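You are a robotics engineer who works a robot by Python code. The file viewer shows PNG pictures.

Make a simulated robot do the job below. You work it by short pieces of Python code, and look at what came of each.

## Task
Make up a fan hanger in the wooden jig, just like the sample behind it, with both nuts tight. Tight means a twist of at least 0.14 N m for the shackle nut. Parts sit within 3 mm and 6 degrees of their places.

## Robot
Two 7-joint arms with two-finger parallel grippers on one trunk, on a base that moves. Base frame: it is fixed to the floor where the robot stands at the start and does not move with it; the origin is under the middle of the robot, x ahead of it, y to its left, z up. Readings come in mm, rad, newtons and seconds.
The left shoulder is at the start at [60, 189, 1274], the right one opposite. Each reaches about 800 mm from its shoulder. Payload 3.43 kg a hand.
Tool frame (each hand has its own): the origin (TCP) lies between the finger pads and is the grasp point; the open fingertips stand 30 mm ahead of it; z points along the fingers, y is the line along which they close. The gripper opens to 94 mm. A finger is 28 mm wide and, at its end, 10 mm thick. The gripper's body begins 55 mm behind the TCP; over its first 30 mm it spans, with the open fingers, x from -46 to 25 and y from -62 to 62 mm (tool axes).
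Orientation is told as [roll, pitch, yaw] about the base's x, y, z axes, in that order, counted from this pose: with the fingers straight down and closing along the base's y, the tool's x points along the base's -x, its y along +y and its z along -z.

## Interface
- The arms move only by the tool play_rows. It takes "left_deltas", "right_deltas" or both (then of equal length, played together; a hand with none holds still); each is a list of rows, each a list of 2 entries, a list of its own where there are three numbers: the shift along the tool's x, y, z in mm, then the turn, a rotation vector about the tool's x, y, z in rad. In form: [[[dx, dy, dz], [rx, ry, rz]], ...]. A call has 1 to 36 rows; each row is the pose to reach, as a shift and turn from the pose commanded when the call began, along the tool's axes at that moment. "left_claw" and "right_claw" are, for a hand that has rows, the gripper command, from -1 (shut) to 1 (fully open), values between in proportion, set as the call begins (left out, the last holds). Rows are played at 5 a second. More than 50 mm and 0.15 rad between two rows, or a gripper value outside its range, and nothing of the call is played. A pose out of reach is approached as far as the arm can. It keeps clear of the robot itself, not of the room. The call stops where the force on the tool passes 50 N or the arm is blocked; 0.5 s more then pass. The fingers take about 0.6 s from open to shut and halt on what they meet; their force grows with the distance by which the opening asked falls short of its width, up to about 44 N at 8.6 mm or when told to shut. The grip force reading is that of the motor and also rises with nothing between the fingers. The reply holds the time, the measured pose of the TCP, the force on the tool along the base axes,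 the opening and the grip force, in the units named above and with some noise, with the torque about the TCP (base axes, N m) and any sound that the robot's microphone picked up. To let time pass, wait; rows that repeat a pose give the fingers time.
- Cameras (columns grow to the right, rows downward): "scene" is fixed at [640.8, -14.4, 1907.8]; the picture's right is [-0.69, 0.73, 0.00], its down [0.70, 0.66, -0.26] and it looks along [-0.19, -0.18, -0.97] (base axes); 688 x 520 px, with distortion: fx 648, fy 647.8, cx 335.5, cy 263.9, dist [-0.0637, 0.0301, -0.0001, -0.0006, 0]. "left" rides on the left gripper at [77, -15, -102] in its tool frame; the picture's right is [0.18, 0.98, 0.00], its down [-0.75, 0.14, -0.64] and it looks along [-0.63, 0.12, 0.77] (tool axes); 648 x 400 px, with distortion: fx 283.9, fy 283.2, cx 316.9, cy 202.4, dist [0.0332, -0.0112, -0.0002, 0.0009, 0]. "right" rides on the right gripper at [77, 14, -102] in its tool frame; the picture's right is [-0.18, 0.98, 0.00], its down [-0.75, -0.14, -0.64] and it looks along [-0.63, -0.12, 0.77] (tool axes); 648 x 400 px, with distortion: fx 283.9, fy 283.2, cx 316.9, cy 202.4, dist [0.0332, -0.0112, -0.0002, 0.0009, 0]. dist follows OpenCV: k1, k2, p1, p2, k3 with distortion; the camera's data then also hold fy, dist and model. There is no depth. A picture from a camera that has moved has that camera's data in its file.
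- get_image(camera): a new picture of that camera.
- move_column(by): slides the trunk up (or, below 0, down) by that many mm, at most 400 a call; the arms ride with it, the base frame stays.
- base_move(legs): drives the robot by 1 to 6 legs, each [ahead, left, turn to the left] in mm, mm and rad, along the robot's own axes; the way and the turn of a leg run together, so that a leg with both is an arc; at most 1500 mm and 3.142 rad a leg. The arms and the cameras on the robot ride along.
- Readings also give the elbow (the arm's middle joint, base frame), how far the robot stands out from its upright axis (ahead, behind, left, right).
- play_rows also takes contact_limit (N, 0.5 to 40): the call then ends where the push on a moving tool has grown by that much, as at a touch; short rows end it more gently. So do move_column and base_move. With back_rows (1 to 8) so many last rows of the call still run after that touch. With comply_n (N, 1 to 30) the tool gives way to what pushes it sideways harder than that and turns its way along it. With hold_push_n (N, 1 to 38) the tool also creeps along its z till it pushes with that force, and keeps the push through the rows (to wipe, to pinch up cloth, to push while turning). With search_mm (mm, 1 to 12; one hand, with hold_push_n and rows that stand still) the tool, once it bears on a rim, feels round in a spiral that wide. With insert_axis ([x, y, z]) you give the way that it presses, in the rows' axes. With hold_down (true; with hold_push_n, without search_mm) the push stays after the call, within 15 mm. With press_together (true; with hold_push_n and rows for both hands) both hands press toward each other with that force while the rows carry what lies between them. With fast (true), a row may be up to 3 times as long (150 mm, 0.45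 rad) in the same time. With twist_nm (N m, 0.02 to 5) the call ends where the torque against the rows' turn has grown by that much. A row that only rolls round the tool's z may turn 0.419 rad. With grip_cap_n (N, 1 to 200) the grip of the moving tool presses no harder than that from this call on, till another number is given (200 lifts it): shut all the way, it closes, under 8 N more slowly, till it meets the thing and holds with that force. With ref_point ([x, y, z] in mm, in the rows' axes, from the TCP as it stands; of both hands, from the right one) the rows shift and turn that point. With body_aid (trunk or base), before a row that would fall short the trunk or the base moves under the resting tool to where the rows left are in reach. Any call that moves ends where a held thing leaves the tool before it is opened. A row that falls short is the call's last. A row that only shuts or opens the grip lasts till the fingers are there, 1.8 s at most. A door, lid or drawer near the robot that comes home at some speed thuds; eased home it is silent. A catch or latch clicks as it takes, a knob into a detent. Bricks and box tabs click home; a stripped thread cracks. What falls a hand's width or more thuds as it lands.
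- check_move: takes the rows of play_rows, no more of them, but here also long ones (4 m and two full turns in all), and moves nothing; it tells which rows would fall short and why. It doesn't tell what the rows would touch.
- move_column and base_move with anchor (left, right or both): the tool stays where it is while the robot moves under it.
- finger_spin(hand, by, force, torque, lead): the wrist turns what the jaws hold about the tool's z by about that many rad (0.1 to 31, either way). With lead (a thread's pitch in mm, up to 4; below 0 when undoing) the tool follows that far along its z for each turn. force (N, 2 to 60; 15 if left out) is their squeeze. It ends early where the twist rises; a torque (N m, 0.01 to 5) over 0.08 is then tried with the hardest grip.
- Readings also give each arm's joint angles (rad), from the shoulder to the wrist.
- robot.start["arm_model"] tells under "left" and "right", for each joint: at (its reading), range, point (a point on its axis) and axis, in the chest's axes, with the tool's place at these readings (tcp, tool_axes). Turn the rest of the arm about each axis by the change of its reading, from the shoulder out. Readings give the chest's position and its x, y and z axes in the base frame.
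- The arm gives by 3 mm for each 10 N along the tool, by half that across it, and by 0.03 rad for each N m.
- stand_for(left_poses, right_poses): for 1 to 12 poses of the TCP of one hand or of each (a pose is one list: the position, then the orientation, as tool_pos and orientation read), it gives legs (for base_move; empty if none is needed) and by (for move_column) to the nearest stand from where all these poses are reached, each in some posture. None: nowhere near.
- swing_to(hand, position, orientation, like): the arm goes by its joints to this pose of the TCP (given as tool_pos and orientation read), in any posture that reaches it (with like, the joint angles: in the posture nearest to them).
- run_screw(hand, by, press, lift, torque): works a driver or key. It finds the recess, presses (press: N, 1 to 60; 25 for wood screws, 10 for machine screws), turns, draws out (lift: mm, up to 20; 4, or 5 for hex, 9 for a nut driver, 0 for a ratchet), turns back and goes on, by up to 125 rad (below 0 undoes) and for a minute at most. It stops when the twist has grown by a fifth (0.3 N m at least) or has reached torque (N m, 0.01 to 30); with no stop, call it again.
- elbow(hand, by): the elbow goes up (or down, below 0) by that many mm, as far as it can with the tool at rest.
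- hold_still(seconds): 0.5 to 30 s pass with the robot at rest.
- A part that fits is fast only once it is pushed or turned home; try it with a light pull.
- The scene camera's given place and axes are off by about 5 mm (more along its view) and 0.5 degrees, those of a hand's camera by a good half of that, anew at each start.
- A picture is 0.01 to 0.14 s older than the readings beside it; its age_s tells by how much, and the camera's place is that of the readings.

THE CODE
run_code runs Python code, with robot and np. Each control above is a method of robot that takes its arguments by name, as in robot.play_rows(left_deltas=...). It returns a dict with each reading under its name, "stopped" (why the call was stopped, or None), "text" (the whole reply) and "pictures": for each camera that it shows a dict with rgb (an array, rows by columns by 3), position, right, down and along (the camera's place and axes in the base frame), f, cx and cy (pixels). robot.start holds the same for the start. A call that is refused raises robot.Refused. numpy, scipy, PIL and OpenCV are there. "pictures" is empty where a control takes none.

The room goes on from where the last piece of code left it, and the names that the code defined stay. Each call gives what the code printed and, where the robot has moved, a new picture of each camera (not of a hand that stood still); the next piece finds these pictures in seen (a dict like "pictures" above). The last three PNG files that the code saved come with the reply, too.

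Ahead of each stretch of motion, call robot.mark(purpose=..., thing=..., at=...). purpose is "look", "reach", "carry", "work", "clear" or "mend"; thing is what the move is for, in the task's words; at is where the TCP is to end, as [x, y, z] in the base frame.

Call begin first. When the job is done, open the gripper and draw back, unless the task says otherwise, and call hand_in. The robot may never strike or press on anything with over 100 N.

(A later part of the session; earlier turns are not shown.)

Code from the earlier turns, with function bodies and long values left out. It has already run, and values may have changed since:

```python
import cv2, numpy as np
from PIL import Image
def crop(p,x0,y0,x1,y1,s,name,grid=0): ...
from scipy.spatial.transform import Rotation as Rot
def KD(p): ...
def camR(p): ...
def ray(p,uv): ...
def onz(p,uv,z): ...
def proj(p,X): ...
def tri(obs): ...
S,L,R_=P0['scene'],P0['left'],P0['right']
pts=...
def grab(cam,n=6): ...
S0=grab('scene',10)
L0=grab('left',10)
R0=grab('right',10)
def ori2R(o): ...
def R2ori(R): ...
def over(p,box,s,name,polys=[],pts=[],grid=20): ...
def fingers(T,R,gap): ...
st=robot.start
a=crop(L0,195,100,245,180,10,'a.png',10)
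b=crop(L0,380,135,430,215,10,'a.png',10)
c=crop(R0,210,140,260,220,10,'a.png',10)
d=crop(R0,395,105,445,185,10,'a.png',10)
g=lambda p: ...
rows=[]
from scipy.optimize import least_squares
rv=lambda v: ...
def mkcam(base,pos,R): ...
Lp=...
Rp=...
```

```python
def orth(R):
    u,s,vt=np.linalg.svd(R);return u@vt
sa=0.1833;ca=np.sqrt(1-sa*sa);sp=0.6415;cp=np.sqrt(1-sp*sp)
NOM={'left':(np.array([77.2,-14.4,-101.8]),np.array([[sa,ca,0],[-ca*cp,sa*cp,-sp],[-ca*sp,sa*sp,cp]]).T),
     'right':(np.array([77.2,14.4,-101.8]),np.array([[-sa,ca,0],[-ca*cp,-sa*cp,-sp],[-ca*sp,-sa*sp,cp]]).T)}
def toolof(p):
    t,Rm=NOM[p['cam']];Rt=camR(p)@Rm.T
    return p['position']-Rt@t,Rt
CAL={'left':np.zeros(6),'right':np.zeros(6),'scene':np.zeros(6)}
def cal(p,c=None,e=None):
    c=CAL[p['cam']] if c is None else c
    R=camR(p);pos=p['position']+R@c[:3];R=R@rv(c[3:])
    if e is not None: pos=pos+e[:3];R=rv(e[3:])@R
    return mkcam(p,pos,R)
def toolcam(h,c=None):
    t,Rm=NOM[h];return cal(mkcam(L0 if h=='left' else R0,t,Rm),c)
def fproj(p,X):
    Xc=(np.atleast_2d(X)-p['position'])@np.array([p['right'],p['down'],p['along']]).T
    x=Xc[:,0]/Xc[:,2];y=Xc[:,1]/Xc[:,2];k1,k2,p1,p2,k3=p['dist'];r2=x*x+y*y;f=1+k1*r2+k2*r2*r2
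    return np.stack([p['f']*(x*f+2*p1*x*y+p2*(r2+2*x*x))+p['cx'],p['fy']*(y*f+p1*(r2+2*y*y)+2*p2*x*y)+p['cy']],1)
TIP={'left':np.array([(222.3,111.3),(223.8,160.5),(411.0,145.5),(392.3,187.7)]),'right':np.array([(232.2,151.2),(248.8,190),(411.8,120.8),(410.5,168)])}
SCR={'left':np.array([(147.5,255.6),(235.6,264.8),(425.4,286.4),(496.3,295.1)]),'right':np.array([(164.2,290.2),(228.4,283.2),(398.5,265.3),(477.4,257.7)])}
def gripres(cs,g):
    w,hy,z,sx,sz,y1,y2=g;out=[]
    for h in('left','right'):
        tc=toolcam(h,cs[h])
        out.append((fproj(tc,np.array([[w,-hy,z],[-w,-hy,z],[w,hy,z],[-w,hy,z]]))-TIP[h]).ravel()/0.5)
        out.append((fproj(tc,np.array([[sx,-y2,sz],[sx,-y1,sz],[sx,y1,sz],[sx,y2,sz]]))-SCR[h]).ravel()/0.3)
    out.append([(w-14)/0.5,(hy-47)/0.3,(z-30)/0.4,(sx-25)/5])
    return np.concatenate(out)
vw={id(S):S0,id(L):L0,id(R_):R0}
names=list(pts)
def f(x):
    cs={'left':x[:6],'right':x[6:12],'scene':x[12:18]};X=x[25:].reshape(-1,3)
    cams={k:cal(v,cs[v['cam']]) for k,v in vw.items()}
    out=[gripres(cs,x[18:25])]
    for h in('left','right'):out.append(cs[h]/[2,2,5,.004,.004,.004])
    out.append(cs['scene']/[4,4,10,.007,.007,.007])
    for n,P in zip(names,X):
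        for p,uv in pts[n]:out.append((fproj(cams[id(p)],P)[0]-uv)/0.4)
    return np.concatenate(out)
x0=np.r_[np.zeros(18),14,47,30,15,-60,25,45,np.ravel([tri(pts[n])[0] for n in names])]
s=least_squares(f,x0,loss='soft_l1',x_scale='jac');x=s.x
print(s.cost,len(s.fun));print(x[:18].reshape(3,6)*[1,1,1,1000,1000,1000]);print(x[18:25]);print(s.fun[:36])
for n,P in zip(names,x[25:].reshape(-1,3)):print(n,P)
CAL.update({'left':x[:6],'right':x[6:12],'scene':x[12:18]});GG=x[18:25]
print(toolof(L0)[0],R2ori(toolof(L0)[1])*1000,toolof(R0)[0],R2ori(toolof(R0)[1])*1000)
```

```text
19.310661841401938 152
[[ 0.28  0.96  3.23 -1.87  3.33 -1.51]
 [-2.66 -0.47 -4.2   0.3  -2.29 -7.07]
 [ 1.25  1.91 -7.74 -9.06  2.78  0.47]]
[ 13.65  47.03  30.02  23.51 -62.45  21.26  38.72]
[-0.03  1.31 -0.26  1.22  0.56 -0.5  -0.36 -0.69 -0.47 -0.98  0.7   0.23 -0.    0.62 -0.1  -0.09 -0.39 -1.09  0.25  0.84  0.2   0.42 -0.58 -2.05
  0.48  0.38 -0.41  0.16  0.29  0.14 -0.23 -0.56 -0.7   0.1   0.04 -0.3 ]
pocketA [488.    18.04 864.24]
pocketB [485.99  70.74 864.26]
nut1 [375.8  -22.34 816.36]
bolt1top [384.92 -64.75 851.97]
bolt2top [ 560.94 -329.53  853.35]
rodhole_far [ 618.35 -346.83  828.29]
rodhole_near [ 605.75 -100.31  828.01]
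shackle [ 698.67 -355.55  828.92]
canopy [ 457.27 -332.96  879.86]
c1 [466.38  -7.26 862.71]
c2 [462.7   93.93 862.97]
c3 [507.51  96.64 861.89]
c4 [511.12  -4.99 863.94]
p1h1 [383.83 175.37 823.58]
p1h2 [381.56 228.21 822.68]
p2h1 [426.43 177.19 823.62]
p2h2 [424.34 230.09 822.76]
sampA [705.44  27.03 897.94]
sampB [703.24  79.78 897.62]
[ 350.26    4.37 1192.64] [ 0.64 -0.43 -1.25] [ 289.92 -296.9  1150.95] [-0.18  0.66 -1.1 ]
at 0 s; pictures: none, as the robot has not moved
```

```python
AM=robot.start['arm_model']
def fk(h,q,full=False):
    m=AM[h];R=np.eye(3);t=np.zeros(3);P=[]
    for i in range(7):
        p=np.array(m['point'][i]);P.append(R@p+t)
        Ri=rv(np.array(m['axis'][i])*(q[i]-m['at'][i]))
        t=t+R@(p-Ri@p);R=R@Ri
    T=R@np.array(m['tcp'])+t;Rt=R@orth(np.array(m['tool_axes']).T)
    return (T,Rt,np.array(P)) if full else (T,Rt)
def ik(h,T,R,chest,hd,q0=None):
    Rz=rv([0,0,hd]);Tc=Rz.T@(np.array(T,float)-chest);Rc=Rz.T@R
    m=AM[h];lo,hi=np.array(m['range']).T;q0=np.array(m['at']) if q0 is None else np.array(q0)
    mid=(lo+hi)/2
    def f(q):
        t,r=fk(h,q);return np.r_[t-Tc,200*Rot.from_matrix(r@Rc.T).as_rotvec(),0.3*((q-mid)/(hi-lo)*2)**3]
    s=least_squares(f,np.clip(q0,lo+.02,hi-.02),bounds=(lo+.01,hi-.01))
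    return s.x,np.linalg.norm(s.fun[:6]),min((s.x-lo).min(),(hi-s.x).min())
Sc=cal(S0)
for z in(1100,1150,1200):print(z,[onz(Sc,uv,z)[:2] for uv in[(488,60),(515,108),(560,140)]])
Lp=[[385,-65,865,0,0,0],[383,202,850,0,0,0],[425,203,850,0,0,0],[376,-22,841,0,0,0],[488,18,925,0,0,0],[486,71,925,0,0,0],[486,45,895,0,0,0],[488,18,1000,0,0,0],[383,202,960,0,0,0]]
Rp=[[561,-330,865,0,0,0],[608,-145,842,0,0,1.6],[699,-355,845,0,0,0],[761,-387,841,0,0,0],[761,-387,960,0,0,0],[488,18,925,0,0,0],[486,71,925,0,0,0],[486,71,980,0,0,0],[490,-27,900,0,0,1.6],[457,-333,895,0,0.6,1.6],[497,-200,890,0,-0.97,1.6],[497,-290,890,0,-0.97,1.6]]
for cx,cy,cz,hd in[(130,-130,1225,0.4),(150,-130,1225,0.3),(190,-120,1225,0.)]:
    print(cx,cy,cz,hd)
    for h,PP in(('left',Lp),('right',Rp)):
        for p in PP:
            q,e,mg=ik(h,p[:3],ori2R(p[3:]),np.array([cx,cy,cz]),hd);print(' ',h,p,q,round(e,1),round(mg,2))
```

```text
1100 [array([ 118.99, -202.66]), array([ 151.48, -126.53]), array([145.98, -50.29])]
1150 [array([ 151.13, -190.89]), array([ 181.63, -119.43]), array([176.47, -47.86])]
1200 [array([ 183.27, -179.12]), array([ 211.77, -112.33]), array([206.95, -45.44])]
130 -130 1225 0.4
  left [385, -65, 865, 0, 0, 0] [-0.85  0.75  0.61  1.78 -0.12 -0.    0.57] 0.0 0.79
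  left [383, 202, 850, 0, 0, 0] [ 0.06  0.76  0.68  1.7   0.1  -0.01 -0.55] 0.0 0.86
  left [425, 203, 850, 0, 0, 0] [ 0.01  0.9   0.47  1.69 -0.01  0.08 -0.4 ] 0.0 0.87
  left [376, -22, 841, 0, 0, 0] [-0.73  0.73  0.79  1.7   0.   -0.07  0.33] 0.0 0.86
  left [488, 18, 925, 0, 0, 0] [-0.53  0.8   0.29  1.76 -0.    0.29  0.13] 0.0 0.67
  left [486, 71, 925, 0, 0, 0] [-0.39  0.78  0.31  1.78 -0.    0.28 -0.01] 0.0 0.68
  left [486, 45, 895, 0, 0, 0] [-0.46  0.87  0.32  1.73 -0.    0.23  0.06] 0.0 0.73
  left [488, 18, 1000, 0, 0, 0] [-0.53  0.62  0.23  1.85 -0.    0.44  0.13] 0.0 0.52
  left [383, 202, 960, 0, 0, 0] [ 0.06  0.43  0.58  1.94 -0.    0.19 -0.45] 0.0 0.62
  right [561, -330, 865, 0, 0, 0] [ 0.56  0.77  0.58  1.79 -0.4  -0.    0.24] 0.0 0.77
  right [608, -145, 842, 0, 0, 1.6] [ 0.03  1.03  0.31  1.64  0.    0.16 -1.24] 0.0 0.77
  right [699, -355, 845, 0, 0, 0] [ 0.57  1.18  0.19  1.37  0.    0.41 -0.17] 0.0 0.55
  right [761, -387, 841, 0, 0, 0] [ 0.61  1.4   0.08  0.99  0.    0.68 -0.21] 0.0 0.28
  right [761, -387, 960, 0, 0, 0] [ 0.61  1.09  0.06  1.21  0.    0.78 -0.21] 0.0 0.18
  right [488, 18, 925, 0, 0, 0] [-0.51  0.79  0.3   1.77  0.    0.28  0.91] 0.0 0.68
  right [486, 71, 925, 0, 0, 0] [-0.59  0.9   0.2   1.64  0.    0.4   0.99] 0.0 0.56
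  right [486, 71, 980, 0, 0, 0] [-0.59  0.77  0.17  1.7   0.    0.5   0.99] 0.0 0.46
  right [490, -27, 900, 0, 0, 1.6] [-0.43  0.73  0.48  1.77  0.01  0.16 -0.78] 0.0 0.79
  right [457, -333, 895, 0, 0.6, 1.6] [ 0.09  0.49  1.05  1.83 -1.64  0.57  0.42] 0.0 0.39
  right [497, -200, 890, 0, -0.97, 1.6] [ 0.75  1.    0.57  1.82 -1.77 -0.9  -0.29] 0.0 0.75
  right [497, -290, 890, 0, -0.97, 1.6] [ 1.03  1.14  0.3   1.84 -2.15 -0.89 -0.14] 0.0 0.71
150 -130 1225 0.3
  left [385, -65, 865, 0, 0, 0] [-0.82  0.62  0.81  1.78 -0.   -0.07  0.52] 0.0 0.79
  left [383, 202, 850, 0, 0, 0] [ 0.22  0.67  0.83  1.74  0.01 -0.09 -0.53] 0.0 0.82
  left [425, 203, 850, 0, 0, 0] [ 0.16  0.77  0.66  1.71  0.13 -0.01 -0.58] 0.0 0.85
  left [376, -22, 841, 0, 0, 0] [-0.68  0.67  0.89  1.77  0.   -0.18  0.38] 0.0 0.77
  left [488, 18, 925, 0, 0, 0] [-0.45  0.65  0.47  1.82 -0.    0.2   0.15] 0.0 0.75
  left [486, 71, 925, 0, 0, 0] [-0.29  0.63  0.5   1.82 -0.    0.18 -0.  ] 0.0 0.74
  left [486, 45, 895, 0, 0, 0] [-0.37  0.72  0.52  1.77 -0.    0.13  0.07] 0.0 0.8
  left [488, 18, 1000, 0, 0, 0] [-0.45  0.48  0.36  1.95 -0.    0.36  0.15] 0.0 0.6
  left [383, 202, 960, 0, 0, 0] [ 0.22  0.33  0.69  2.02 -0.01  0.11 -0.51] 0.0 0.55
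  right [561, -330, 865, 0, 0, 0] [ 0.43  0.72  0.66  1.76 -0.37 -0.    0.25] 0.0 0.81
  right [608, -145, 842, 0, 0, 1.6] [-0.1   1.03  0.31  1.64  0.01  0.16 -1.2 ] 0.0 0.77
  right [699, -355, 845, 0, 0, 0] [ 0.44  1.16  0.2   1.39  0.    0.38 -0.14] 0.0 0.58
  right [761, -387, 841, 0, 0, 0] [ 0.49  1.37  0.09  1.03  0.    0.65 -0.19] 0.0 0.31
  right [761, -387, 960, 0, 0, 0] [ 0.49  1.07  0.07  1.25  0.    0.76 -0.19] 0.0 0.2
  right [488, 18, 925, 0, 0, 0] [-0.64  0.81  0.28  1.76  0.    0.3   0.94] 0.0 0.66
  right [486, 71, 925, 0, 0, 0] [-0.72  0.92  0.19  1.61  0.    0.43  1.02] 0.0 0.53
  right [486, 71, 980, 0, 0, 0] [-0.72  0.79  0.16  1.67  0.    0.52  1.02] 0.0 0.44
  right [490, -27, 900, 0, 0, 1.6] [-0.56  0.76  0.44  1.77  0.01  0.17 -0.75] 0.0 0.79
  right [457, -333, 895, 0, 0.6, 1.6] [-0.07  0.5   1.04  1.84 -1.59  0.56  0.43] 0.0 0.4
  right [497, -200, 890, 0, -0.97, 1.6] [ 0.61  0.97  0.63  1.81 -1.72 -0.91 -0.32] 0.0 0.76
  right [497, -290, 890, 0, -0.97, 1.6] [ 0.91  1.12  0.34  1.85 -2.1  -0.88 -0.18] 0.0 0.71
190 -120 1225 0.0
  left [385, -65, 865, 0, 0, 0] [-0.78  0.51  1.    1.93 -0.   -0.3   0.78] 0.0 0.63
  left [383, 202, 850, 0, 0, 0] [ 0.78  0.58  1.    1.9   0.   -0.34 -0.78] 0.0 0.66
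  left [425, 203, 850, 0, 0, 0] [ 0.65  0.6   0.94  1.84  0.   -0.23 -0.65] 0.0 0.72
  left [376, -22, 841, 0, 0, 0] [-0.63  0.63  1.05  1.94  0.   -0.47  0.62] 0.0 0.61
  left [488, 18, 925, 0, 0, 0] [-0.21  0.37  0.82  1.98  0.02 -0.03  0.19] 0.0 0.58
  left [486, 71, 925, 0, 0, 0] [ 0.01  0.35  0.83  2.    0.02 -0.05 -0.02] 0.0 0.56
  left [486, 45, 895, 0, 0, 0] [-0.1   0.45  0.87  1.92  0.01 -0.1   0.1 ] 0.0 0.65
  left [488, 18, 1000, 0, 0, 0] [-0.21  0.17  0.65  2.16 -0.    0.17  0.22] 0.0 0.4
  left [383, 202, 960, 0, 0, 0] [ 0.78 -0.    1.04  2.11 -0.82  0.    0.04] 0.0 0.31
  right [561, -330, 865, 0, 0, 0] [ 0.07  0.82  0.49  1.83 -0.5  -0.    0.43] 0.0 0.74
  right [608, -145, 842, 0, 0, 1.6] [-0.43  1.07  0.27  1.58  0.    0.22 -1.18] 0.0 0.73
  right [699, -355, 845, 0, 0, 0] [ 0.1   1.19  0.19  1.34  0.    0.42 -0.11] 0.0 0.54
  right [761, -387, 841, 0, 0, 0] [ 0.15  1.41  0.07  0.97  0.    0.7  -0.15] 0.0 0.26
  right [761, -387, 960, 0, 0, 0] [ 0.15  1.1   0.05  1.19  0.    0.79 -0.15] 0.0 0.17
  right [488, 18, 925, 0, 0, 0] [-0.94  0.86  0.23  1.69  0.    0.36  0.94] 0.0 0.6
  right [486, 71, 925, 0, 0, 0] [-1.01  0.96  0.17  1.52  0.    0.49  1.01] 0.0 0.47
  right [486, 71, 980, 0, 0, 0] [-1.01  0.84  0.13  1.58  0.    0.58  1.01] 0.0 0.38
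  right [490, -27, 900, 0, 0, 1.6] [-0.86  0.83  0.34  1.75  0.01  0.22 -0.74] 0.0 0.74
  right [457, -333, 895, 0, 0.6, 1.6] [-0.42  0.55  0.96  1.83 -1.48  0.55  0.36] 0.0 0.41
  right [497, -200, 890, 0, -0.97, 1.6] [ 0.21  0.4   1.57  1.07  1.25  0.95 -2.99] 10.8 0.01
  right [497, -290, 890, 0, -0.97, 1.6] [ 0.54  1.11  0.35  1.84 -2.03 -0.89 -0.18] 0.0 0.73
at 0 s; pictures: none, as the robot has not moved
```

```python
robot.mark(purpose='reach',thing='the hanger parts and the wooden jig',at=[433,26,1147])
r=robot.base_move(legs=[[90,-153,0.45]]);print(r['text'])
r=robot.move_column(by=-45);print(r['text']);LAST=r
```

```text
time_s: 2.2
left_tool_pos: [436.4, 29.1, 1191.9]
left_orientation: [0.002, 0.001, 0.45]
left_ft_force: [0.4, 1.0, -0.5]
left_ft_torque: [0.01, 0.02, 0.01]
left_finger_gap: 93.5
left_grip_force: 0.2
left_joint angles: [-0.569, 0.255, 0.101, 2.0, 0.0, 0.787, 0.569]
left_elbow: [220.5, 54.7, 1563.9]
right_tool_pos: [511.7, -267.6, 1151.8]
right_orientation: [0.001, 0.002, 0.451]
right_ft_force: [0.2, -0.3, -0.1]
right_ft_torque: [0.0, 0.03, 0.0]
right_finger_gap: 94.0
right_grip_force: 0.0
right_joint angles: [0.436, 0.01, 0.311, 2.285, 0.0, 0.538, -0.436]
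right_elbow: [342.8, -270.5, 1571.2]
trunk travel left (down, up): [-846.0, 144.0]
robot x, y, heading: [124.8, -124.7, 0.448]
stands out: [406.0, 264.0, 278.0, 359.0]
chest position: [123.9, -126.5, 1274.2]
chest axes: [[0.9003, 0.4353, -0.0014], [-0.4353, 0.9003, 0.0015], [0.0019, -0.0007, 1.0]]
time_s: 3.3
left_tool_pos: [434.0, 28.8, 1146.6]
left_orientation: [0.002, 0.001, 0.45]
left_ft_force: [-0.6, 0.1, -0.7]
left_ft_torque: [0.0, 0.0, 0.03]
left_finger_gap: 93.5
left_grip_force: 0.0
left_joint angles: [-0.569, 0.258, 0.096, 2.004, 0.0, 0.785, 0.569]
left_elbow: [217.5, 55.2, 1520.5]
right_tool_pos: [510.8, -265.5, 1107.4]
right_orientation: [0.001, 0.002, 0.451]
right_ft_force: [-0.7, 0.0, 1.2]
right_ft_torque: [0.03, 0.02, 0.03]
right_finger_gap: 94.0
right_grip_force: 0.1
right_joint angles: [0.436, 0.003, 0.321, 2.278, 0.0, 0.538, -0.436]
right_elbow: [342.7, -269.3, 1526.2]
trunk travel left (down, up): [-801.0, 189.0]
robot x, y, heading: [124.8, -124.7, 0.448]
stands out: [404.0, 264.0, 279.0, 358.0]
chest position: [122.6, -126.4, 1228.3]
chest axes: [[0.9003, 0.4353, -0.0006], [-0.4353, 0.9003, 0.0007], [0.0009, -0.0004, 1.0]]
at 3 s; pictures: scene, right, left
```

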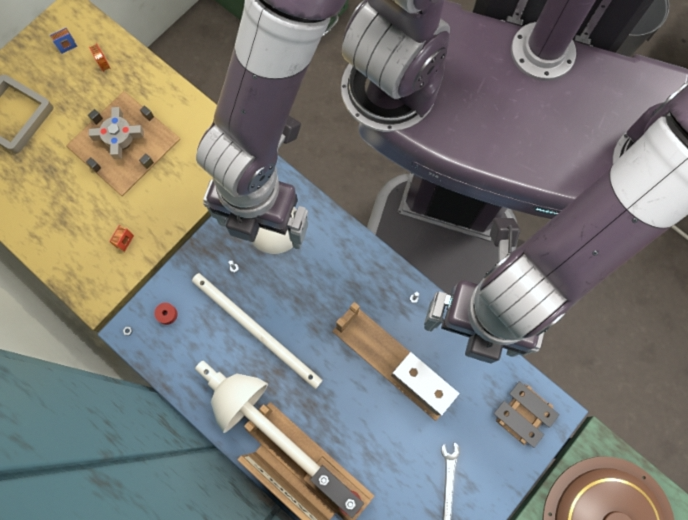

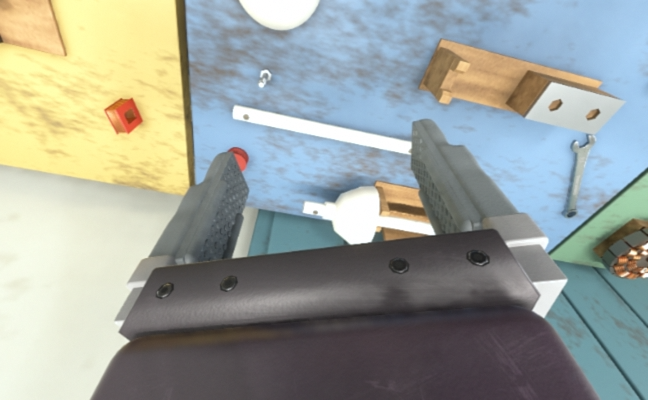

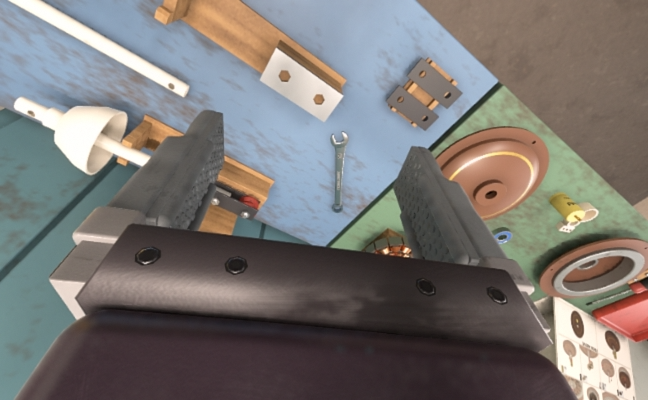

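```python
S1=grab('scene',4);L1=grab('left',8);R1=grab('right',8)
for p in(L1,R1):print(toolof(p)[0],R2ori(toolof(p)[1])*1000,p['pos_sd'])
crop(L1,0,70,290,240,5,'a.png',20)
crop(L1,240,30,480,220,6,'b.png',20)
crop(R1,210,30,648,250,3,'c.png',20)
```

```text
[ 435.13   30.67 1148.4 ] [  0.73  -1.19 450.01] [0. 0. 0.]
[ 510.98 -267.28 1105.72] [ -0.56  -0.22 451.93] [0. 0. 0.]
at 3 s; pictures: a.png, b.png, c.png
```

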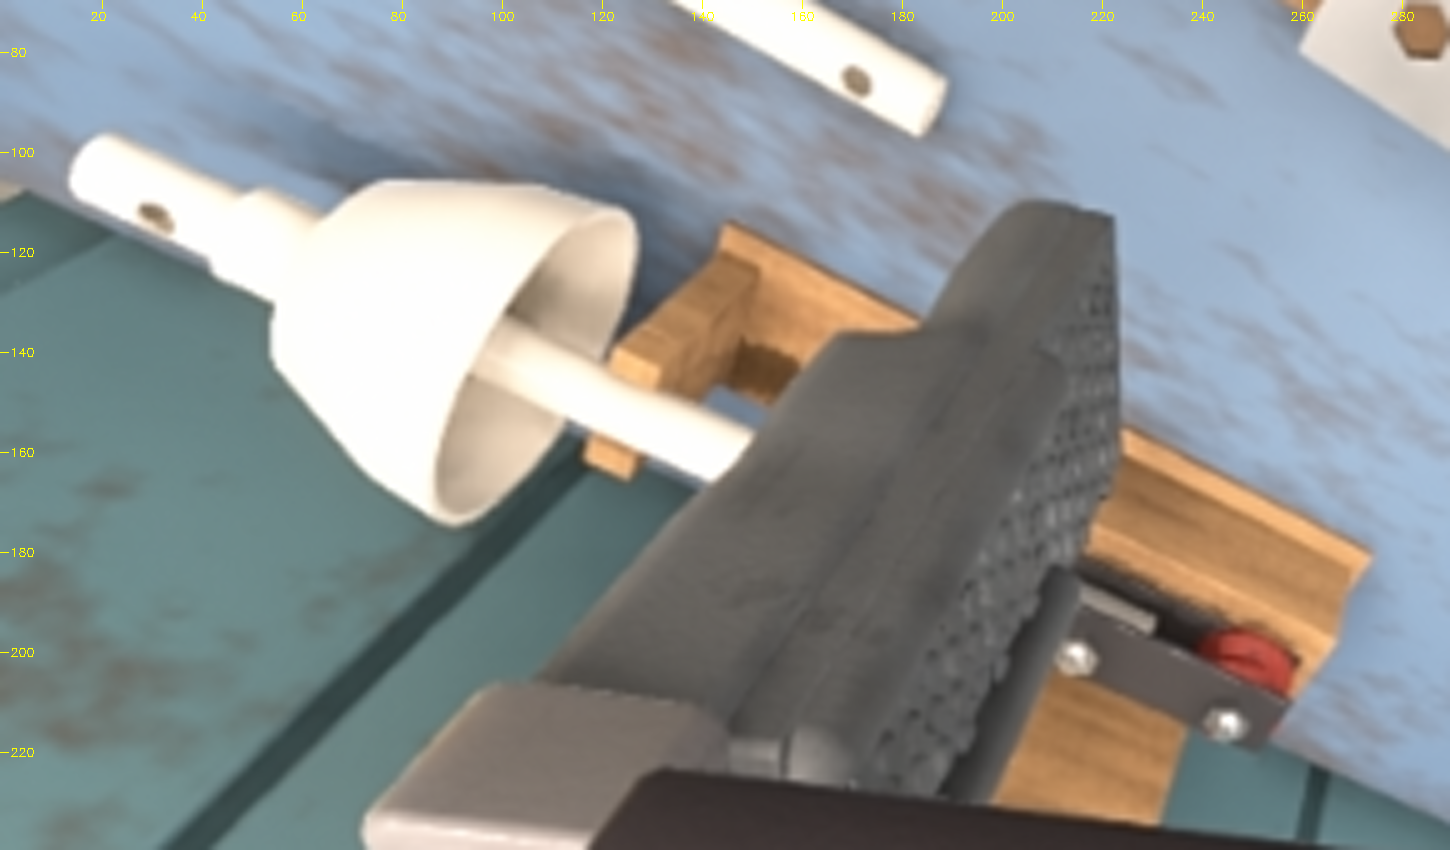

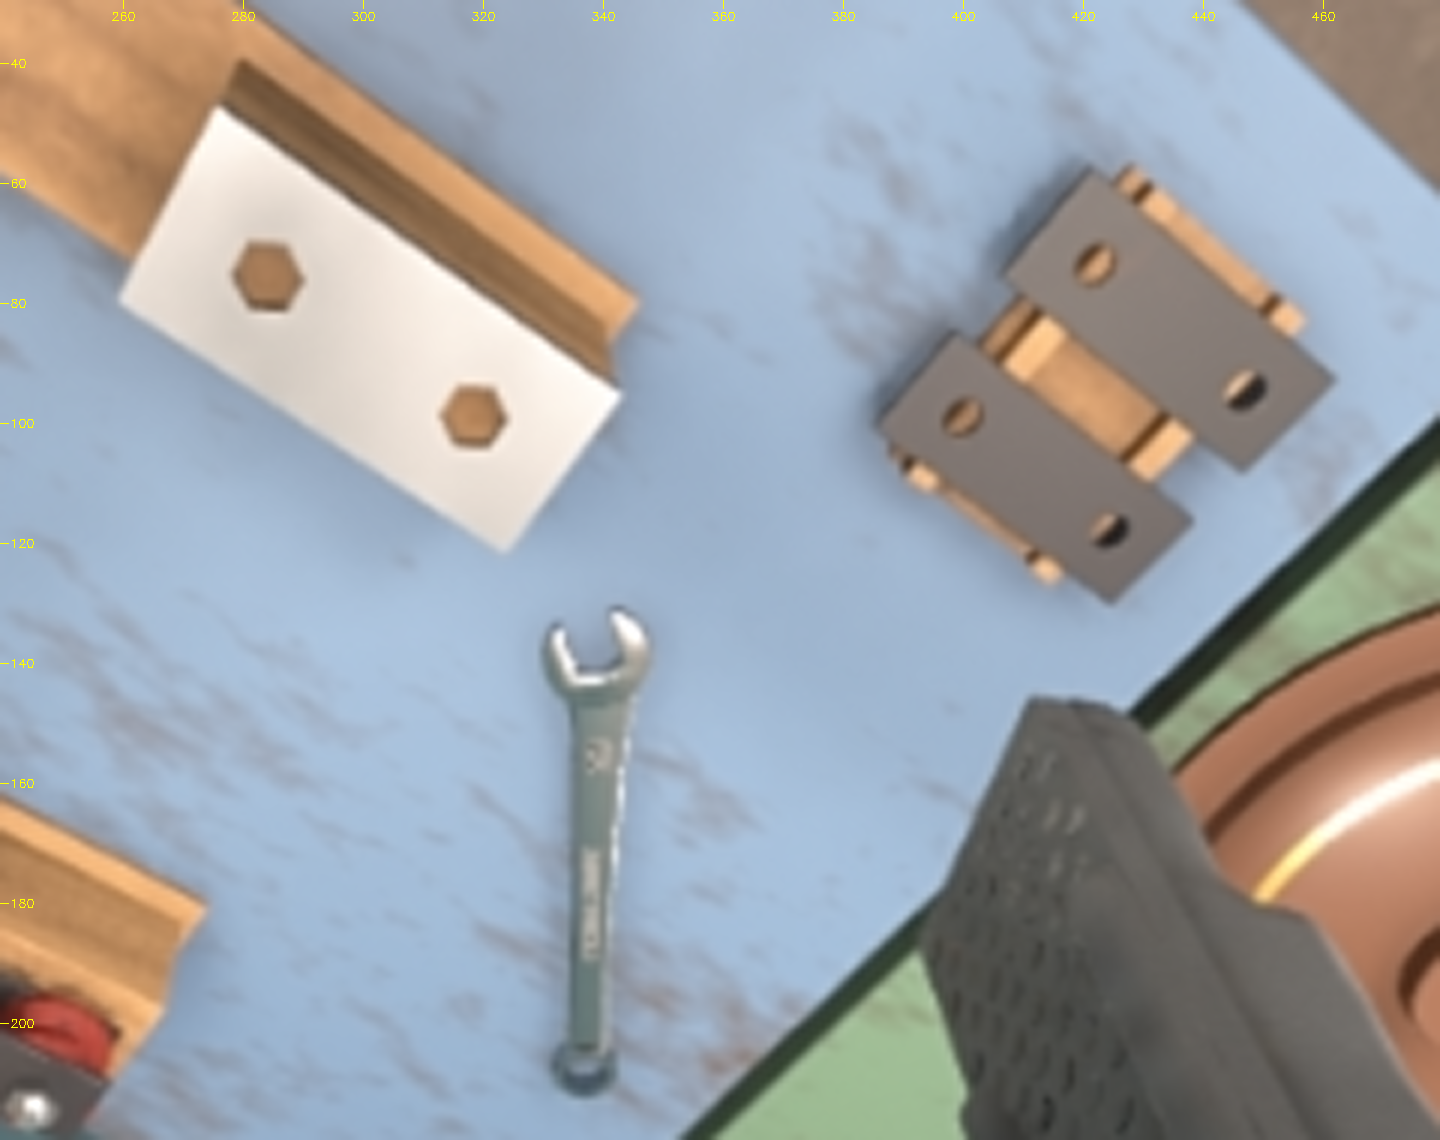

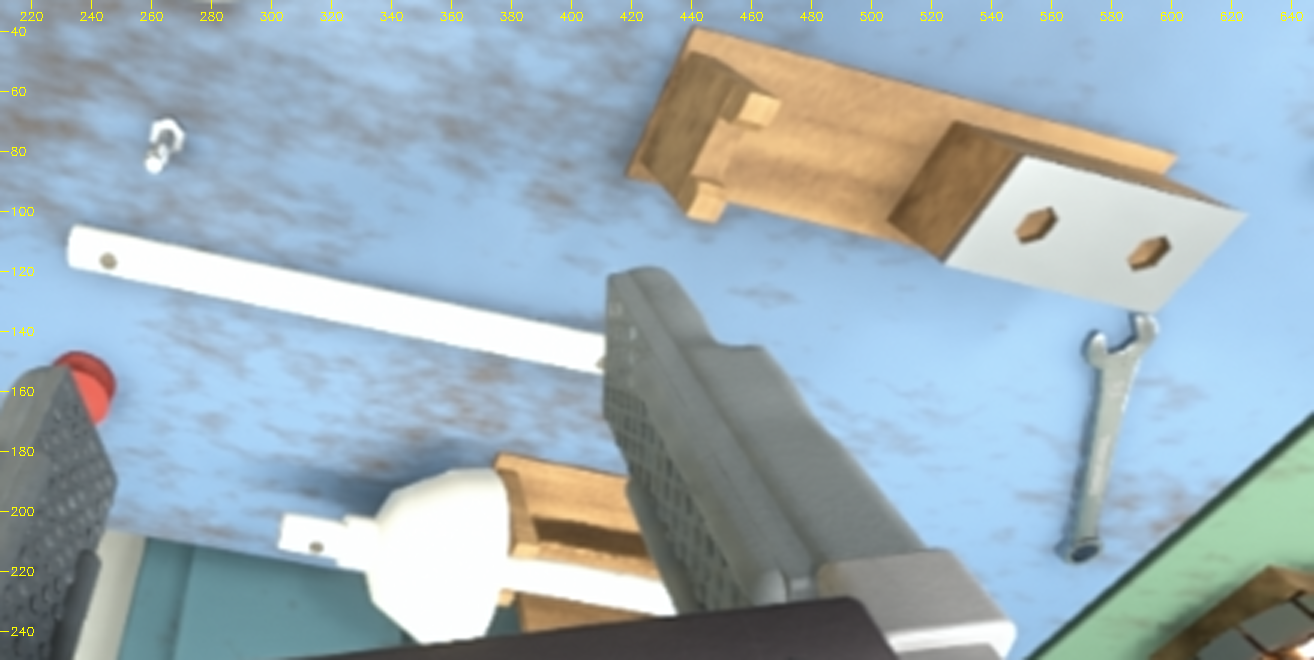

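```python
YAW=0.04
def box(c,sx,sy,z0,z1,yaw=YAW):
    P=np.array([[a*sx/2,b*sy/2,z] for a in(-1,1) for b in(-1,1) for z in(z0,z1)])
    return P@rv([0,0,yaw]).T+[c[0],c[1],0]
ZT=810.
OBJ={'jig':box((489,-23),52,250,808,880),'sample':box((725,-10),110,250,808,900),'sampcan':box((714,-170),92,150,808,925),
'rack':box((404,203),90,90,808,825),'spanner':box((545,165),34,175,808,818,-0.81),'rod':box((612,-224),22,290,808,830,.05),
'canopy':box((457,-333),98,98,808,882),'bolt1':box((385,-65),18,18,808,854),'bolt2':box((561,-329.5),18,18,808,854),'nut1':box((376,-22),18,18,808,818),
'nut2':box((761,-387),22,22,808,818),'shackle':box((699,-355),40,40,808,830)}
X0,Y0,NX,NY=320,-450,500,760
def nrays(p,uv):
    K,D=KD(p);n=cv2.undistortPoints(np.array(uv,float).reshape(-1,1,2),K,D)[:,0];return np.c_[n,np.ones(len(n))]
def nz(p,n,z):
    d=n@np.array([p['right'],p['down'],p['along']]);return p['position']+d*((z-p['position'][2])/d[:,2])[:,None]
def vmask(p,extra=[]):
    q=cal(p,e=p.get('e'));im=p['rgb'];H,W=im.shape[:2];m=np.ones((H,W),np.uint8)
    b=cv2.GaussianBlur(im,(0,0),1.0)
    bad=((b[...,2]<b[...,0]*0.98)|(b[...,2]<75)).astype(np.uint8)
    grey=(b[...,2]<b[...,0]*1.14).astype(np.uint8)
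    grey=cv2.morphologyEx(grey,cv2.MORPH_OPEN,np.ones((15,15),np.uint8))
    m[cv2.dilate(bad,np.ones((5,5),np.uint8))>0]=0;m[cv2.dilate(grey,np.ones((17,17),np.uint8))>0]=0
    for B in list(p.get('objs',OBJ).values())+extra:
        E=np.array([a+(b-a)*t for a in B for b in B for t in np.linspace(0,1,9)])
        Xc=(E-q['position'])@camR(q);ok=(Xc[:,2]>5)&(np.hypot(Xc[:,0],Xc[:,1])<1.9*Xc[:,2])
        if ok.sum()>2:cv2.fillConvexPoly(m,cv2.convexHull(fproj(q,E[ok]).astype(np.int32)),0)
    m[:3]=0;m[:,:3]=0;m[:,-3:]=0;m[-3:]=0
    return m
def ortho(p):
    q=cal(p,e=p.get('e'));gx,gy=np.meshgrid(np.arange(NX)+X0,np.arange(NY)+Y0,indexing='ij')
    P=np.c_[gx.ravel(),gy.ravel(),np.full(gx.size,ZT)]
    Xc=(P-q['position'])@camR(q);ok=(Xc[:,2]>5)&(np.hypot(Xc[:,0],Xc[:,1])<1.6*Xc[:,2])
    uv=fproj(q,P);uv[~ok]=-10;uv=uv.astype(np.float32).reshape(NX,NY,2)
    gimg=np.log(p['rgb'][...,2]+p['rgb'][...,1]+10).astype(np.float32)
    sc=(q['position'][2]-ZT)/q['f']
    if sc<1:gimg=cv2.GaussianBlur(gimg,(0,0),0.5/sc)
    o=cv2.remap(gimg,uv[...,0],uv[...,1],cv2.INTER_CUBIC,borderMode=cv2.BORDER_REPLICATE)
    m=cv2.remap(vmask(p),uv[...,0],uv[...,1],cv2.INTER_NEAREST)
    u=gx+YAW*gy;v=gy-YAW*gx
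    m[(u<350)|(u>778)|(v<-440)|(v>255)]=0
    mf=m.astype(np.float32)
    hp=cv2.GaussianBlur(o*mf,(0,0),1.0)/(cv2.GaussianBlur(mf,(0,0),1.0)+1e-6)-cv2.GaussianBlur(o*mf,(0,0),5)/(cv2.GaussianBlur(mf,(0,0),5)+1e-6)
    return hp*mf,m,q
def match(pa,pb,oa=None,ob=None,h=11,s=6,step=12,thr=0.85):
    A,ma,qa=oa or ortho(pa);B,mb,qb=ob or ortho(pb);ua=[];ub=[]
    for i in range(h+s,NX-h-s,step):
        for j in range(h+s,NY-h-s,step):
            if not(ma[i-h:i+h+1,j-h:j+h+1].all() and mb[i-h-1:i+h+2,j-h-1:j+h+2].all()):continue
            t=A[i-h:i+h+1,j-h:j+h+1]
            if t.std()<0.008:continue
            c=cv2.matchTemplate(B[i-h-s:i+h+s+1,j-h-s:j+h+s+1],t,cv2.TM_CCOEFF_NORMED)
            a,b=np.unravel_index(c.argmax(),c.shape)
            if c[a,b]<thr or a in(0,2*s) or b in(0,2*s):continue
            g=np.array([c[a+1,b]-c[a-1,b],c[a,b+1]-c[a,b-1]])/2;hxy=(c[a+1,b+1]+c[a-1,b-1]-c[a+1,b-1]-c[a-1,b+1])/4
            Hh=np.array([[c[a+1,b]+c[a-1,b]-2*c[a,b],hxy],[hxy,c[a,b+1]+c[a,b-1]-2*c[a,b]]])
            if np.linalg.eigvalsh(-Hh).min()<0.03:continue
            d=-np.linalg.solve(Hh,g)+[a-s,b-s]
            ua.append([i+X0,j+Y0,ZT]);ub.append([i+X0+d[0],j+Y0+d[1],ZT])
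    if len(ua)<4:return None
    return nrays(pa,fproj(qa,np.array(ua))),nrays(pb,fproj(qb,np.array(ub)))
V={'S0':S0,'L0':L0,'R0':R0,'L1':L1,'R1':R1}
for v in V.values():v['objs']=dict(OBJ)
OR={k:ortho(v) for k,v in V.items()}
import itertools
M={}
for a,b in itertools.combinations(V,2):
    m=match(V[a],V[b],OR[a],OR[b])
    if m:M[a,b]=m;d=nz(cal(V[a]),m[0],ZT)-nz(cal(V[b]),m[1],ZT);print(a,b,len(m[0]),d.mean(0),d.std(0))
Image.fromarray(np.vstack([np.hstack([(OR[k][0]*900+128).clip(0,255).astype(np.uint8) for k in ks]) for ks in(('S0','L0'),('R1','L1'))])).save('a.png')
```

```text
S0 L0 148 [ 0.    0.34 -0.  ] [0.34 0.31 0.  ]
S0 R0 108 [-0.3   0.52  0.  ] [0.46 0.19 0.  ]
S0 L1 63 [ 0.59 -1.   -0.  ] [0.67 0.43 0.  ]
S0 R1 106 [ 1.71 -0.41 -0.  ] [0.77 0.4  0.  ]
L0 R0 116 [-0.19  0.28  0.  ] [0.39 0.65 0.  ]
L0 L1 77 [ 0.17 -1.25  0.  ] [0.5 0.3 0. ]
L0 R1 45 [ 2.06 -0.54  0.  ] [0.55 0.38 0.  ]
R0 L1 42 [-0.08 -2.5   0.  ] [0.86 0.8  0.  ]
R0 R1 49 [ 1.98 -0.88  0.  ] [0.52 0.28 0.  ]
L1 R1 29 [2.56 0.68 0.  ] [0.4  0.88 0.  ]
at 3 s; pictures: a.png
```

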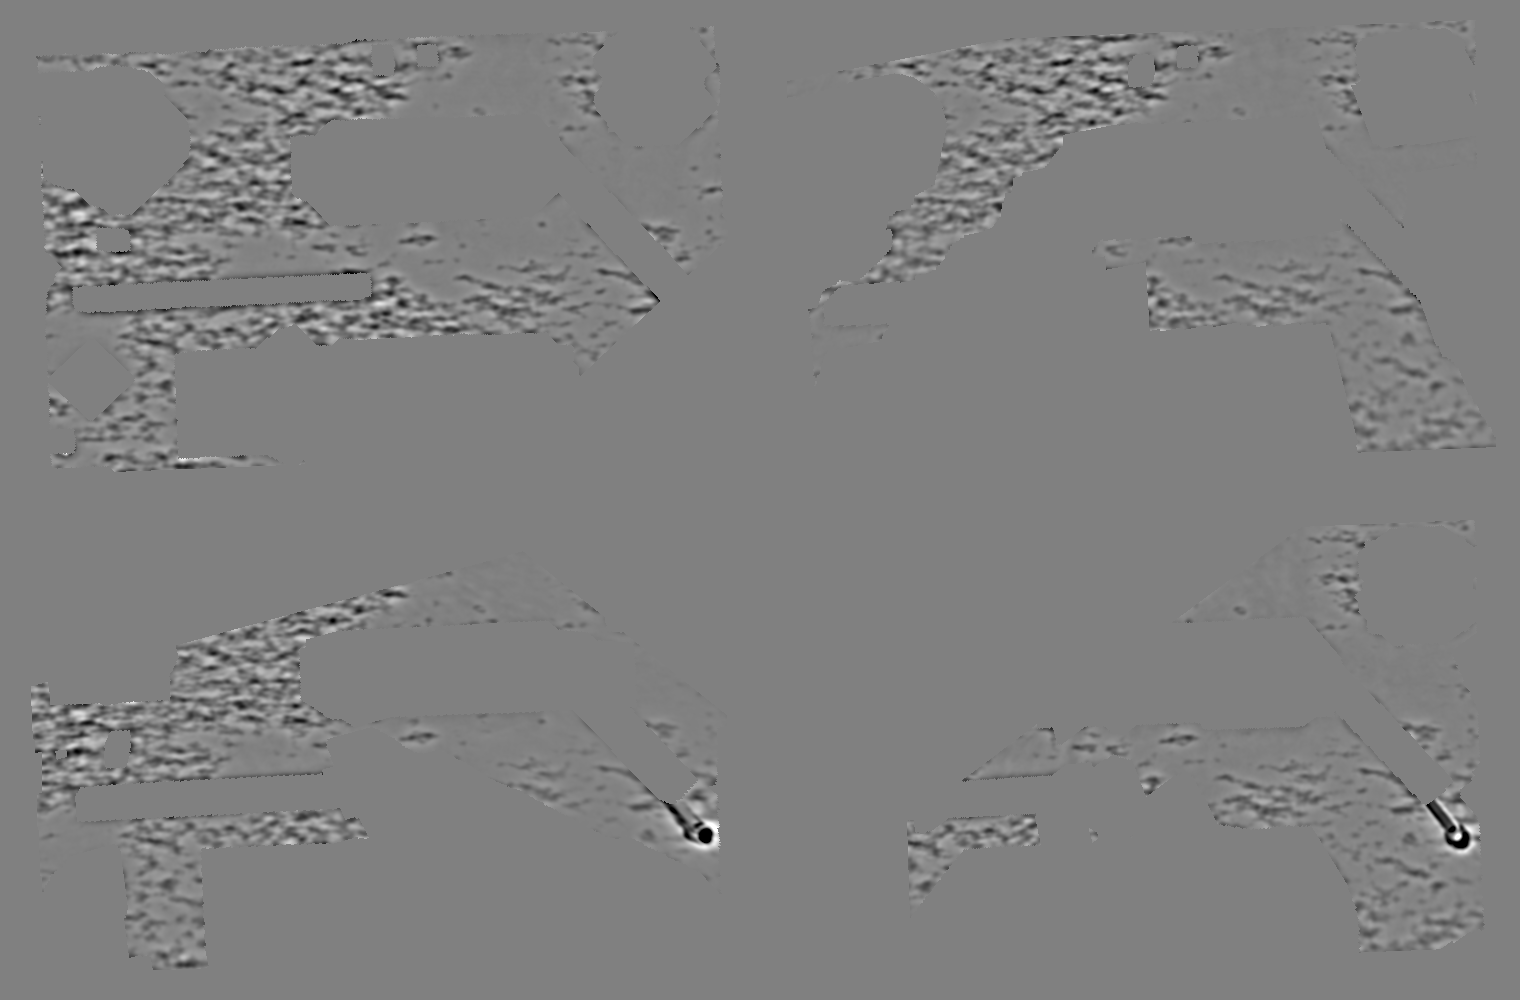

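```python
OBJ['spanner']=box((592,190),34,185,808,818,-0.78)
for v in V.values():v['objs']=dict(OBJ)
PT={n:[({id(S):'S0',id(L):'L0',id(R_):'R0'}[id(p)],uv) for p,uv in o] for n,o in pts.items()}
for n,k,uv in[('pocketA','L1',(284.1,75.6)),('pocketB','L1',(318.5,99)),('c1','L1',(275.6,47)),('c2','L1',(343.2,95.4)),('c3','L1',(324,121.8)),('c4','L1',(259.1,79.4)),
 ('p1h1','L1',(422,73.7)),('p1h2','L1',(447.2,94.6)),('p2h1','L1',(400,98.9)),('p2h2','L1',(424.4,117.9)),('rodhole_near','L1',(170.9,85.8)),('sampA','L1',(214.8,201.2)),('sampB','L1',(244.8,214.6)),
 ('pocketA','R1',(555,104.7)),('pocketB','R1',(592.7,113.9)),('c1','R1',(551,81)),('c2','R1',(625.2,100.6)),('c4','R1',(524.3,117.6)),('rodhole_far','R1',(245.7,116.6)),('bolt2top','R1',(261,84))]:PT[n].append((k,uv))
PT['samphole']=[('S0',(205.8,371.3)),('L1',(30.6,113)),('R1',(315,211.9))]
ZPRI=[810,10]
def BA(sig=(0.6,0.001),verbose=True):
    global ZT,GG,XP
    hv=[k for k in V if V[k]['cam']!='scene']
    NP={n:[(k,nrays(V[k],[uv])[0]) for k,uv in o] for n,o in PT.items()}
    def f(x,ret=False):
        cs={'left':x[:6],'right':x[6:12],'scene':x[12:18]};zt=x[25];E=dict(zip(hv,x[26:].reshape(-1,6)))
        C={k:cal(v,cs[v['cam']],E.get(k)) for k,v in V.items()}
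        out=[gripres(cs,x[18:25]),[(zt-ZPRI[0])/ZPRI[1]]]
        for h in('left','right'):out.append(cs[h]/[2,2,5,.004,.004,.004])
        out.append(cs['scene']/[4,4,10,.007,.007,.007])
        for k in hv:out.append(E[k]/np.repeat(sig,3))
        for (a,b),m in M.items():
            d=(nz(C[a],m[0],zt)-nz(C[b],m[1],zt))[:,:2].ravel()/0.35
            out.append(d/(1+d*d)**.25)
        XP={}
        for n,o in NP.items():
            A=0;b=0;Ms=[]
            for k,nn in o:
                c=C[k];d=nn@np.array([c['right'],c['down'],c['along']]);d/=np.linalg.norm(d)
                w=c['f']/((c['position'][2]-850)/-d[2])/0.5
                Mx=(np.eye(3)-np.outer(d,d))*w;A=A+Mx*w;b=b+Mx@c['position']*w;Ms.append((Mx,c['position']))
            X=np.linalg.solve(A,b);XP[n]=X
            for Mx,oo in Ms:d=Mx@(X-oo);out.append(d/(1+d*d)**.25)
        return XP if ret else np.concatenate(out)
    x0=np.r_[CAL['left'],CAL['right'],CAL['scene'],GG,ZT,np.ravel([V[k].get('e',np.zeros(6)) for k in hv])]
    s=least_squares(f,x0,x_scale='jac',max_nfev=25);x=s.x
    CAL.update({'left':x[:6],'right':x[6:12],'scene':x[12:18]});GG=x[18:25];ZT=x[25];XP=f(x,True)
    for k,e in zip(hv,x[26:].reshape(-1,6)):V[k]['e']=e
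    sd=np.sqrt(np.diag(np.linalg.inv(s.jac.T@s.jac)));u=np.array([1,1,1,1e3,1e3,1e3])
    print('cost',s.cost,len(s.fun),'ZT',ZT,sd[25]);print(np.c_[x[:18].reshape(3,6)*u,sd[:18].reshape(3,6)*u]);print(GG)
    for k in hv:print(k,V[k]['e']*u)
    if verbose:
        for n in XP:print(n,XP[n])
def cc(p):return cal(p,e=p.get('e'))
def rematch():
    global OR,M
    OR={k:ortho(v) for k,v in V.items()};M={}
    for a,b in itertools.combinations(V,2):
        m=match(V[a],V[b],OR[a],OR[b])
        if m:M[a,b]=m
BA(verbose=False);rematch();BA()
for (a,b),m in M.items():d=nz(cc(V[a]),m[0],ZT)-nz(cc(V[b]),m[1],ZT);print(a,b,len(m[0]),d.mean(0),d.std(0))
```

```text
cost 144.57451660374574 1861 ZT 813.8580958453709 1.2958289335039577
[[ 0.34  0.73  2.63 -3.74  2.83 -2.01  0.15  0.32  0.9   0.79  0.94  0.77]
 [-2.75 -0.76 -4.84 -2.04 -1.66 -6.61  0.14  0.31  0.94  0.78  0.88  0.81]
 [ 1.71 -0.16 -5.07 -9.83  2.83 -2.45  1.17  1.37  1.55  1.08  0.99  0.96]]
[ 13.75  47.19  30.02  23.78 -62.71  21.35  38.88]
L0 [-0.28 -0.21 -0.04 -0.25  0.01  0.55]
R0 [-0.57  0.63  0.38  0.01 -0.64  1.28]
L1 [ 0.14 -0.6  -1.06 -0.72  0.4  -0.38]
R1 [ 0.73  0.15  0.68  0.74  0.03 -1.44]
cost 114.6706256587299 1853 ZT 813.7692609904002 1.2953472403514226
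[[ 0.3   0.77  2.62 -3.41  3.15 -1.97  0.15  0.32  0.9   0.81  0.93  0.77]
 [-2.75 -0.77 -4.86 -2.21 -1.53 -6.74  0.14  0.32  0.94  0.8   0.88  0.81]
 [ 2.61  0.12 -5.09 -9.6   2.08 -2.54  1.28  1.35  1.56  1.05  1.09  0.97]]
[ 13.75  47.2   30.02  23.71 -62.67  21.38  38.93]
L0 [-0.27 -0.16 -0.   -0.42 -0.1   0.56]
R0 [-0.6   0.6   0.3   0.02 -0.55  1.33]
L1 [ 0.29 -0.62 -0.86 -0.55  0.71 -0.4 ]
R1 [ 0.62  0.13  0.55  0.8  -0.12 -1.38]
pocketA [486.31  17.46 868.05]
pocketB [484.04  69.87 868.17]
nut1 [374.82 -22.85 820.22]
bolt1top [383.97 -64.98 855.36]
bolt2top [ 559.74 -328.3   856.33]
rodhole_far [ 617.25 -345.18  831.84]
rodhole_near [603.98 -99.93 831.89]
shackle [ 697.09 -353.9   832.22]
canopy [ 456.75 -331.95  882.  ]
c1 [465.08  -7.7  867.07]
c2 [460.76  93.21 867.39]
c3 [505.63  95.63 866.15]
c4 [509.58  -5.64 867.57]
p1h1 [382.69 173.2  829.01]
p1h2 [380.28 225.55 828.25]
p2h1 [424.8  175.18 828.46]
p2h2 [422.74 227.61 827.73]
sampA [702.62  27.05 901.08]
sampB [700.23  79.07 901.35]
samphole [ 712.88 -218.86  890.12]
S0 L0 143 [ 0.01 -0.01 -0.  ] [0.09 0.12 0.  ]
S0 R0 110 [-0.   -0.02 -0.  ] [0.1  0.16 0.  ]
S0 L1 60 [0.01 0.02 0.  ] [0.12 0.16 0.  ]
S0 R1 114 [-0.01  0.02 -0.  ] [0.09 0.16 0.  ]
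L0 R0 118 [-0.01  0.    0.  ] [0.08 0.16 0.  ]
L0 L1 71 [ 0.02 -0.01  0.  ] [0.11 0.19 0.  ]
L0 R1 44 [ 0.01 -0.03  0.  ] [0.06 0.13 0.  ]
R0 L1 44 [-0.03 -0.    0.  ] [0.14 0.16 0.  ]
R0 R1 46 [-0.   -0.04  0.  ] [0.09 0.13 0.  ]
L1 R1 29 [0.03 0.08 0.  ] [0.09 0.27 0.  ]
at 3 s; pictures: none, as the robot has not moved
```

```python
def hexa(c,af,ang,z=None):
    a=ang+np.arange(7)*np.pi/3;r=af/np.sqrt(3);return np.c_[c[0]+r*np.cos(a),c[1]+r*np.sin(a),np.full(7,c[2] if z is None else z)]
def circ(c,d,z=None,R=None,n=49):
    a=np.linspace(0,2*np.pi,n);P=np.c_[d/2*np.cos(a),d/2*np.sin(a),0*a]
    if R is not None:P=P@R.T
    return P+[c[0],c[1],c[2] if z is None else z]
def top(q,c,hx,hy,s,polys=[],tick=5,gam=1):
    gx,gy=np.meshgrid(c[0]+(np.arange(int(2*hx*s))-hx*s)/s,c[1]+(np.arange(int(2*hy*s))-hy*s)/s,indexing='ij')
    uv=fproj(q,np.c_[gx.ravel(),gy.ravel(),np.full(gx.size,c[2])]).astype(np.float32).reshape(*gx.shape,2)
    o=cv2.remap(q['rgb'].astype(np.float32),uv[...,0],uv[...,1],cv2.INTER_CUBIC).clip(0,255)
    o=np.ascontiguousarray(255*(o/255)**gam).astype(np.uint8)
    cols=[(255,0,0),(0,200,0),(255,0,255),(0,255,255),(255,128,0)]
    for i,P in enumerate(polys):
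        P=np.array(P,float);d=P-q['position'];Q=q['position']+d*((c[2]-q['position'][2])/d[:,2])[:,None]
        cv2.polylines(o,[np.round(np.c_[(Q[:,1]-c[1]+hy)*s,(Q[:,0]-c[0]+hx)*s]*16).astype(np.int32)],False,cols[i%5],1,cv2.LINE_AA,4)
    for y in np.arange(np.ceil((c[1]-hy)/tick)*tick,c[1]+hy,tick):
        X=int(round((y-c[1]+hy)*s));cv2.line(o,(X,0),(X,7),(0,0,0),1);cv2.putText(o,'%d'%y,(X-13,19),0,.36,(0,0,0),1)
    for x in np.arange(np.ceil((c[0]-hx)/tick)*tick,c[0]+hx,tick):
        Y=int(round((x-c[0]+hx)*s));cv2.line(o,(0,Y),(7,Y),(0,0,0),1);cv2.putText(o,'%d'%x,(9,Y+4),0,.36,(0,0,0),1)
    return o
def save(n,*rows):Image.fromarray(np.vstack([np.hstack(r) for r in rows])).save(n)
PA,PB=XP['pocketA'],XP['pocketB'];print(np.arctan2(-(PB-PA)[0],(PB-PA)[1]),np.linalg.norm(PB-PA))
hx=[hexa(PA,13.6,.043),hexa(PB,13.6,.043)]
save('a.png',[top(cc(L1),(PA+PB)/2,25,60,10,hx)],[top(cc(R1),(PA+PB)/2,25,60,10,hx)])
b1=np.r_[XP['bolt1top'][:2],ZT+5.3];b2=np.r_[XP['bolt2top'][:2],ZT+5.3]
save('b.png',[top(cc(L0),b1,20,20,10),top(cc(R0),b1,20,20,10),top(cc(R1),b2,20,20,10)],[top(cc(L0),XP['nut1'],20,20,10),top(cc(R0),XP['nut1'],20,20,10),top(cc(S0),[759,-385,820.3],20,20,10)])
save('c.png',[top(cc(S0),[706,-70,881],55,185,4,tick=20)],[top(cc(L1),[706,-70,881],55,185,4,tick=20)])
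```

```text
0.043313298873966156 52.45920251808519
at 3 s; pictures: a.png, b.png, c.png
```

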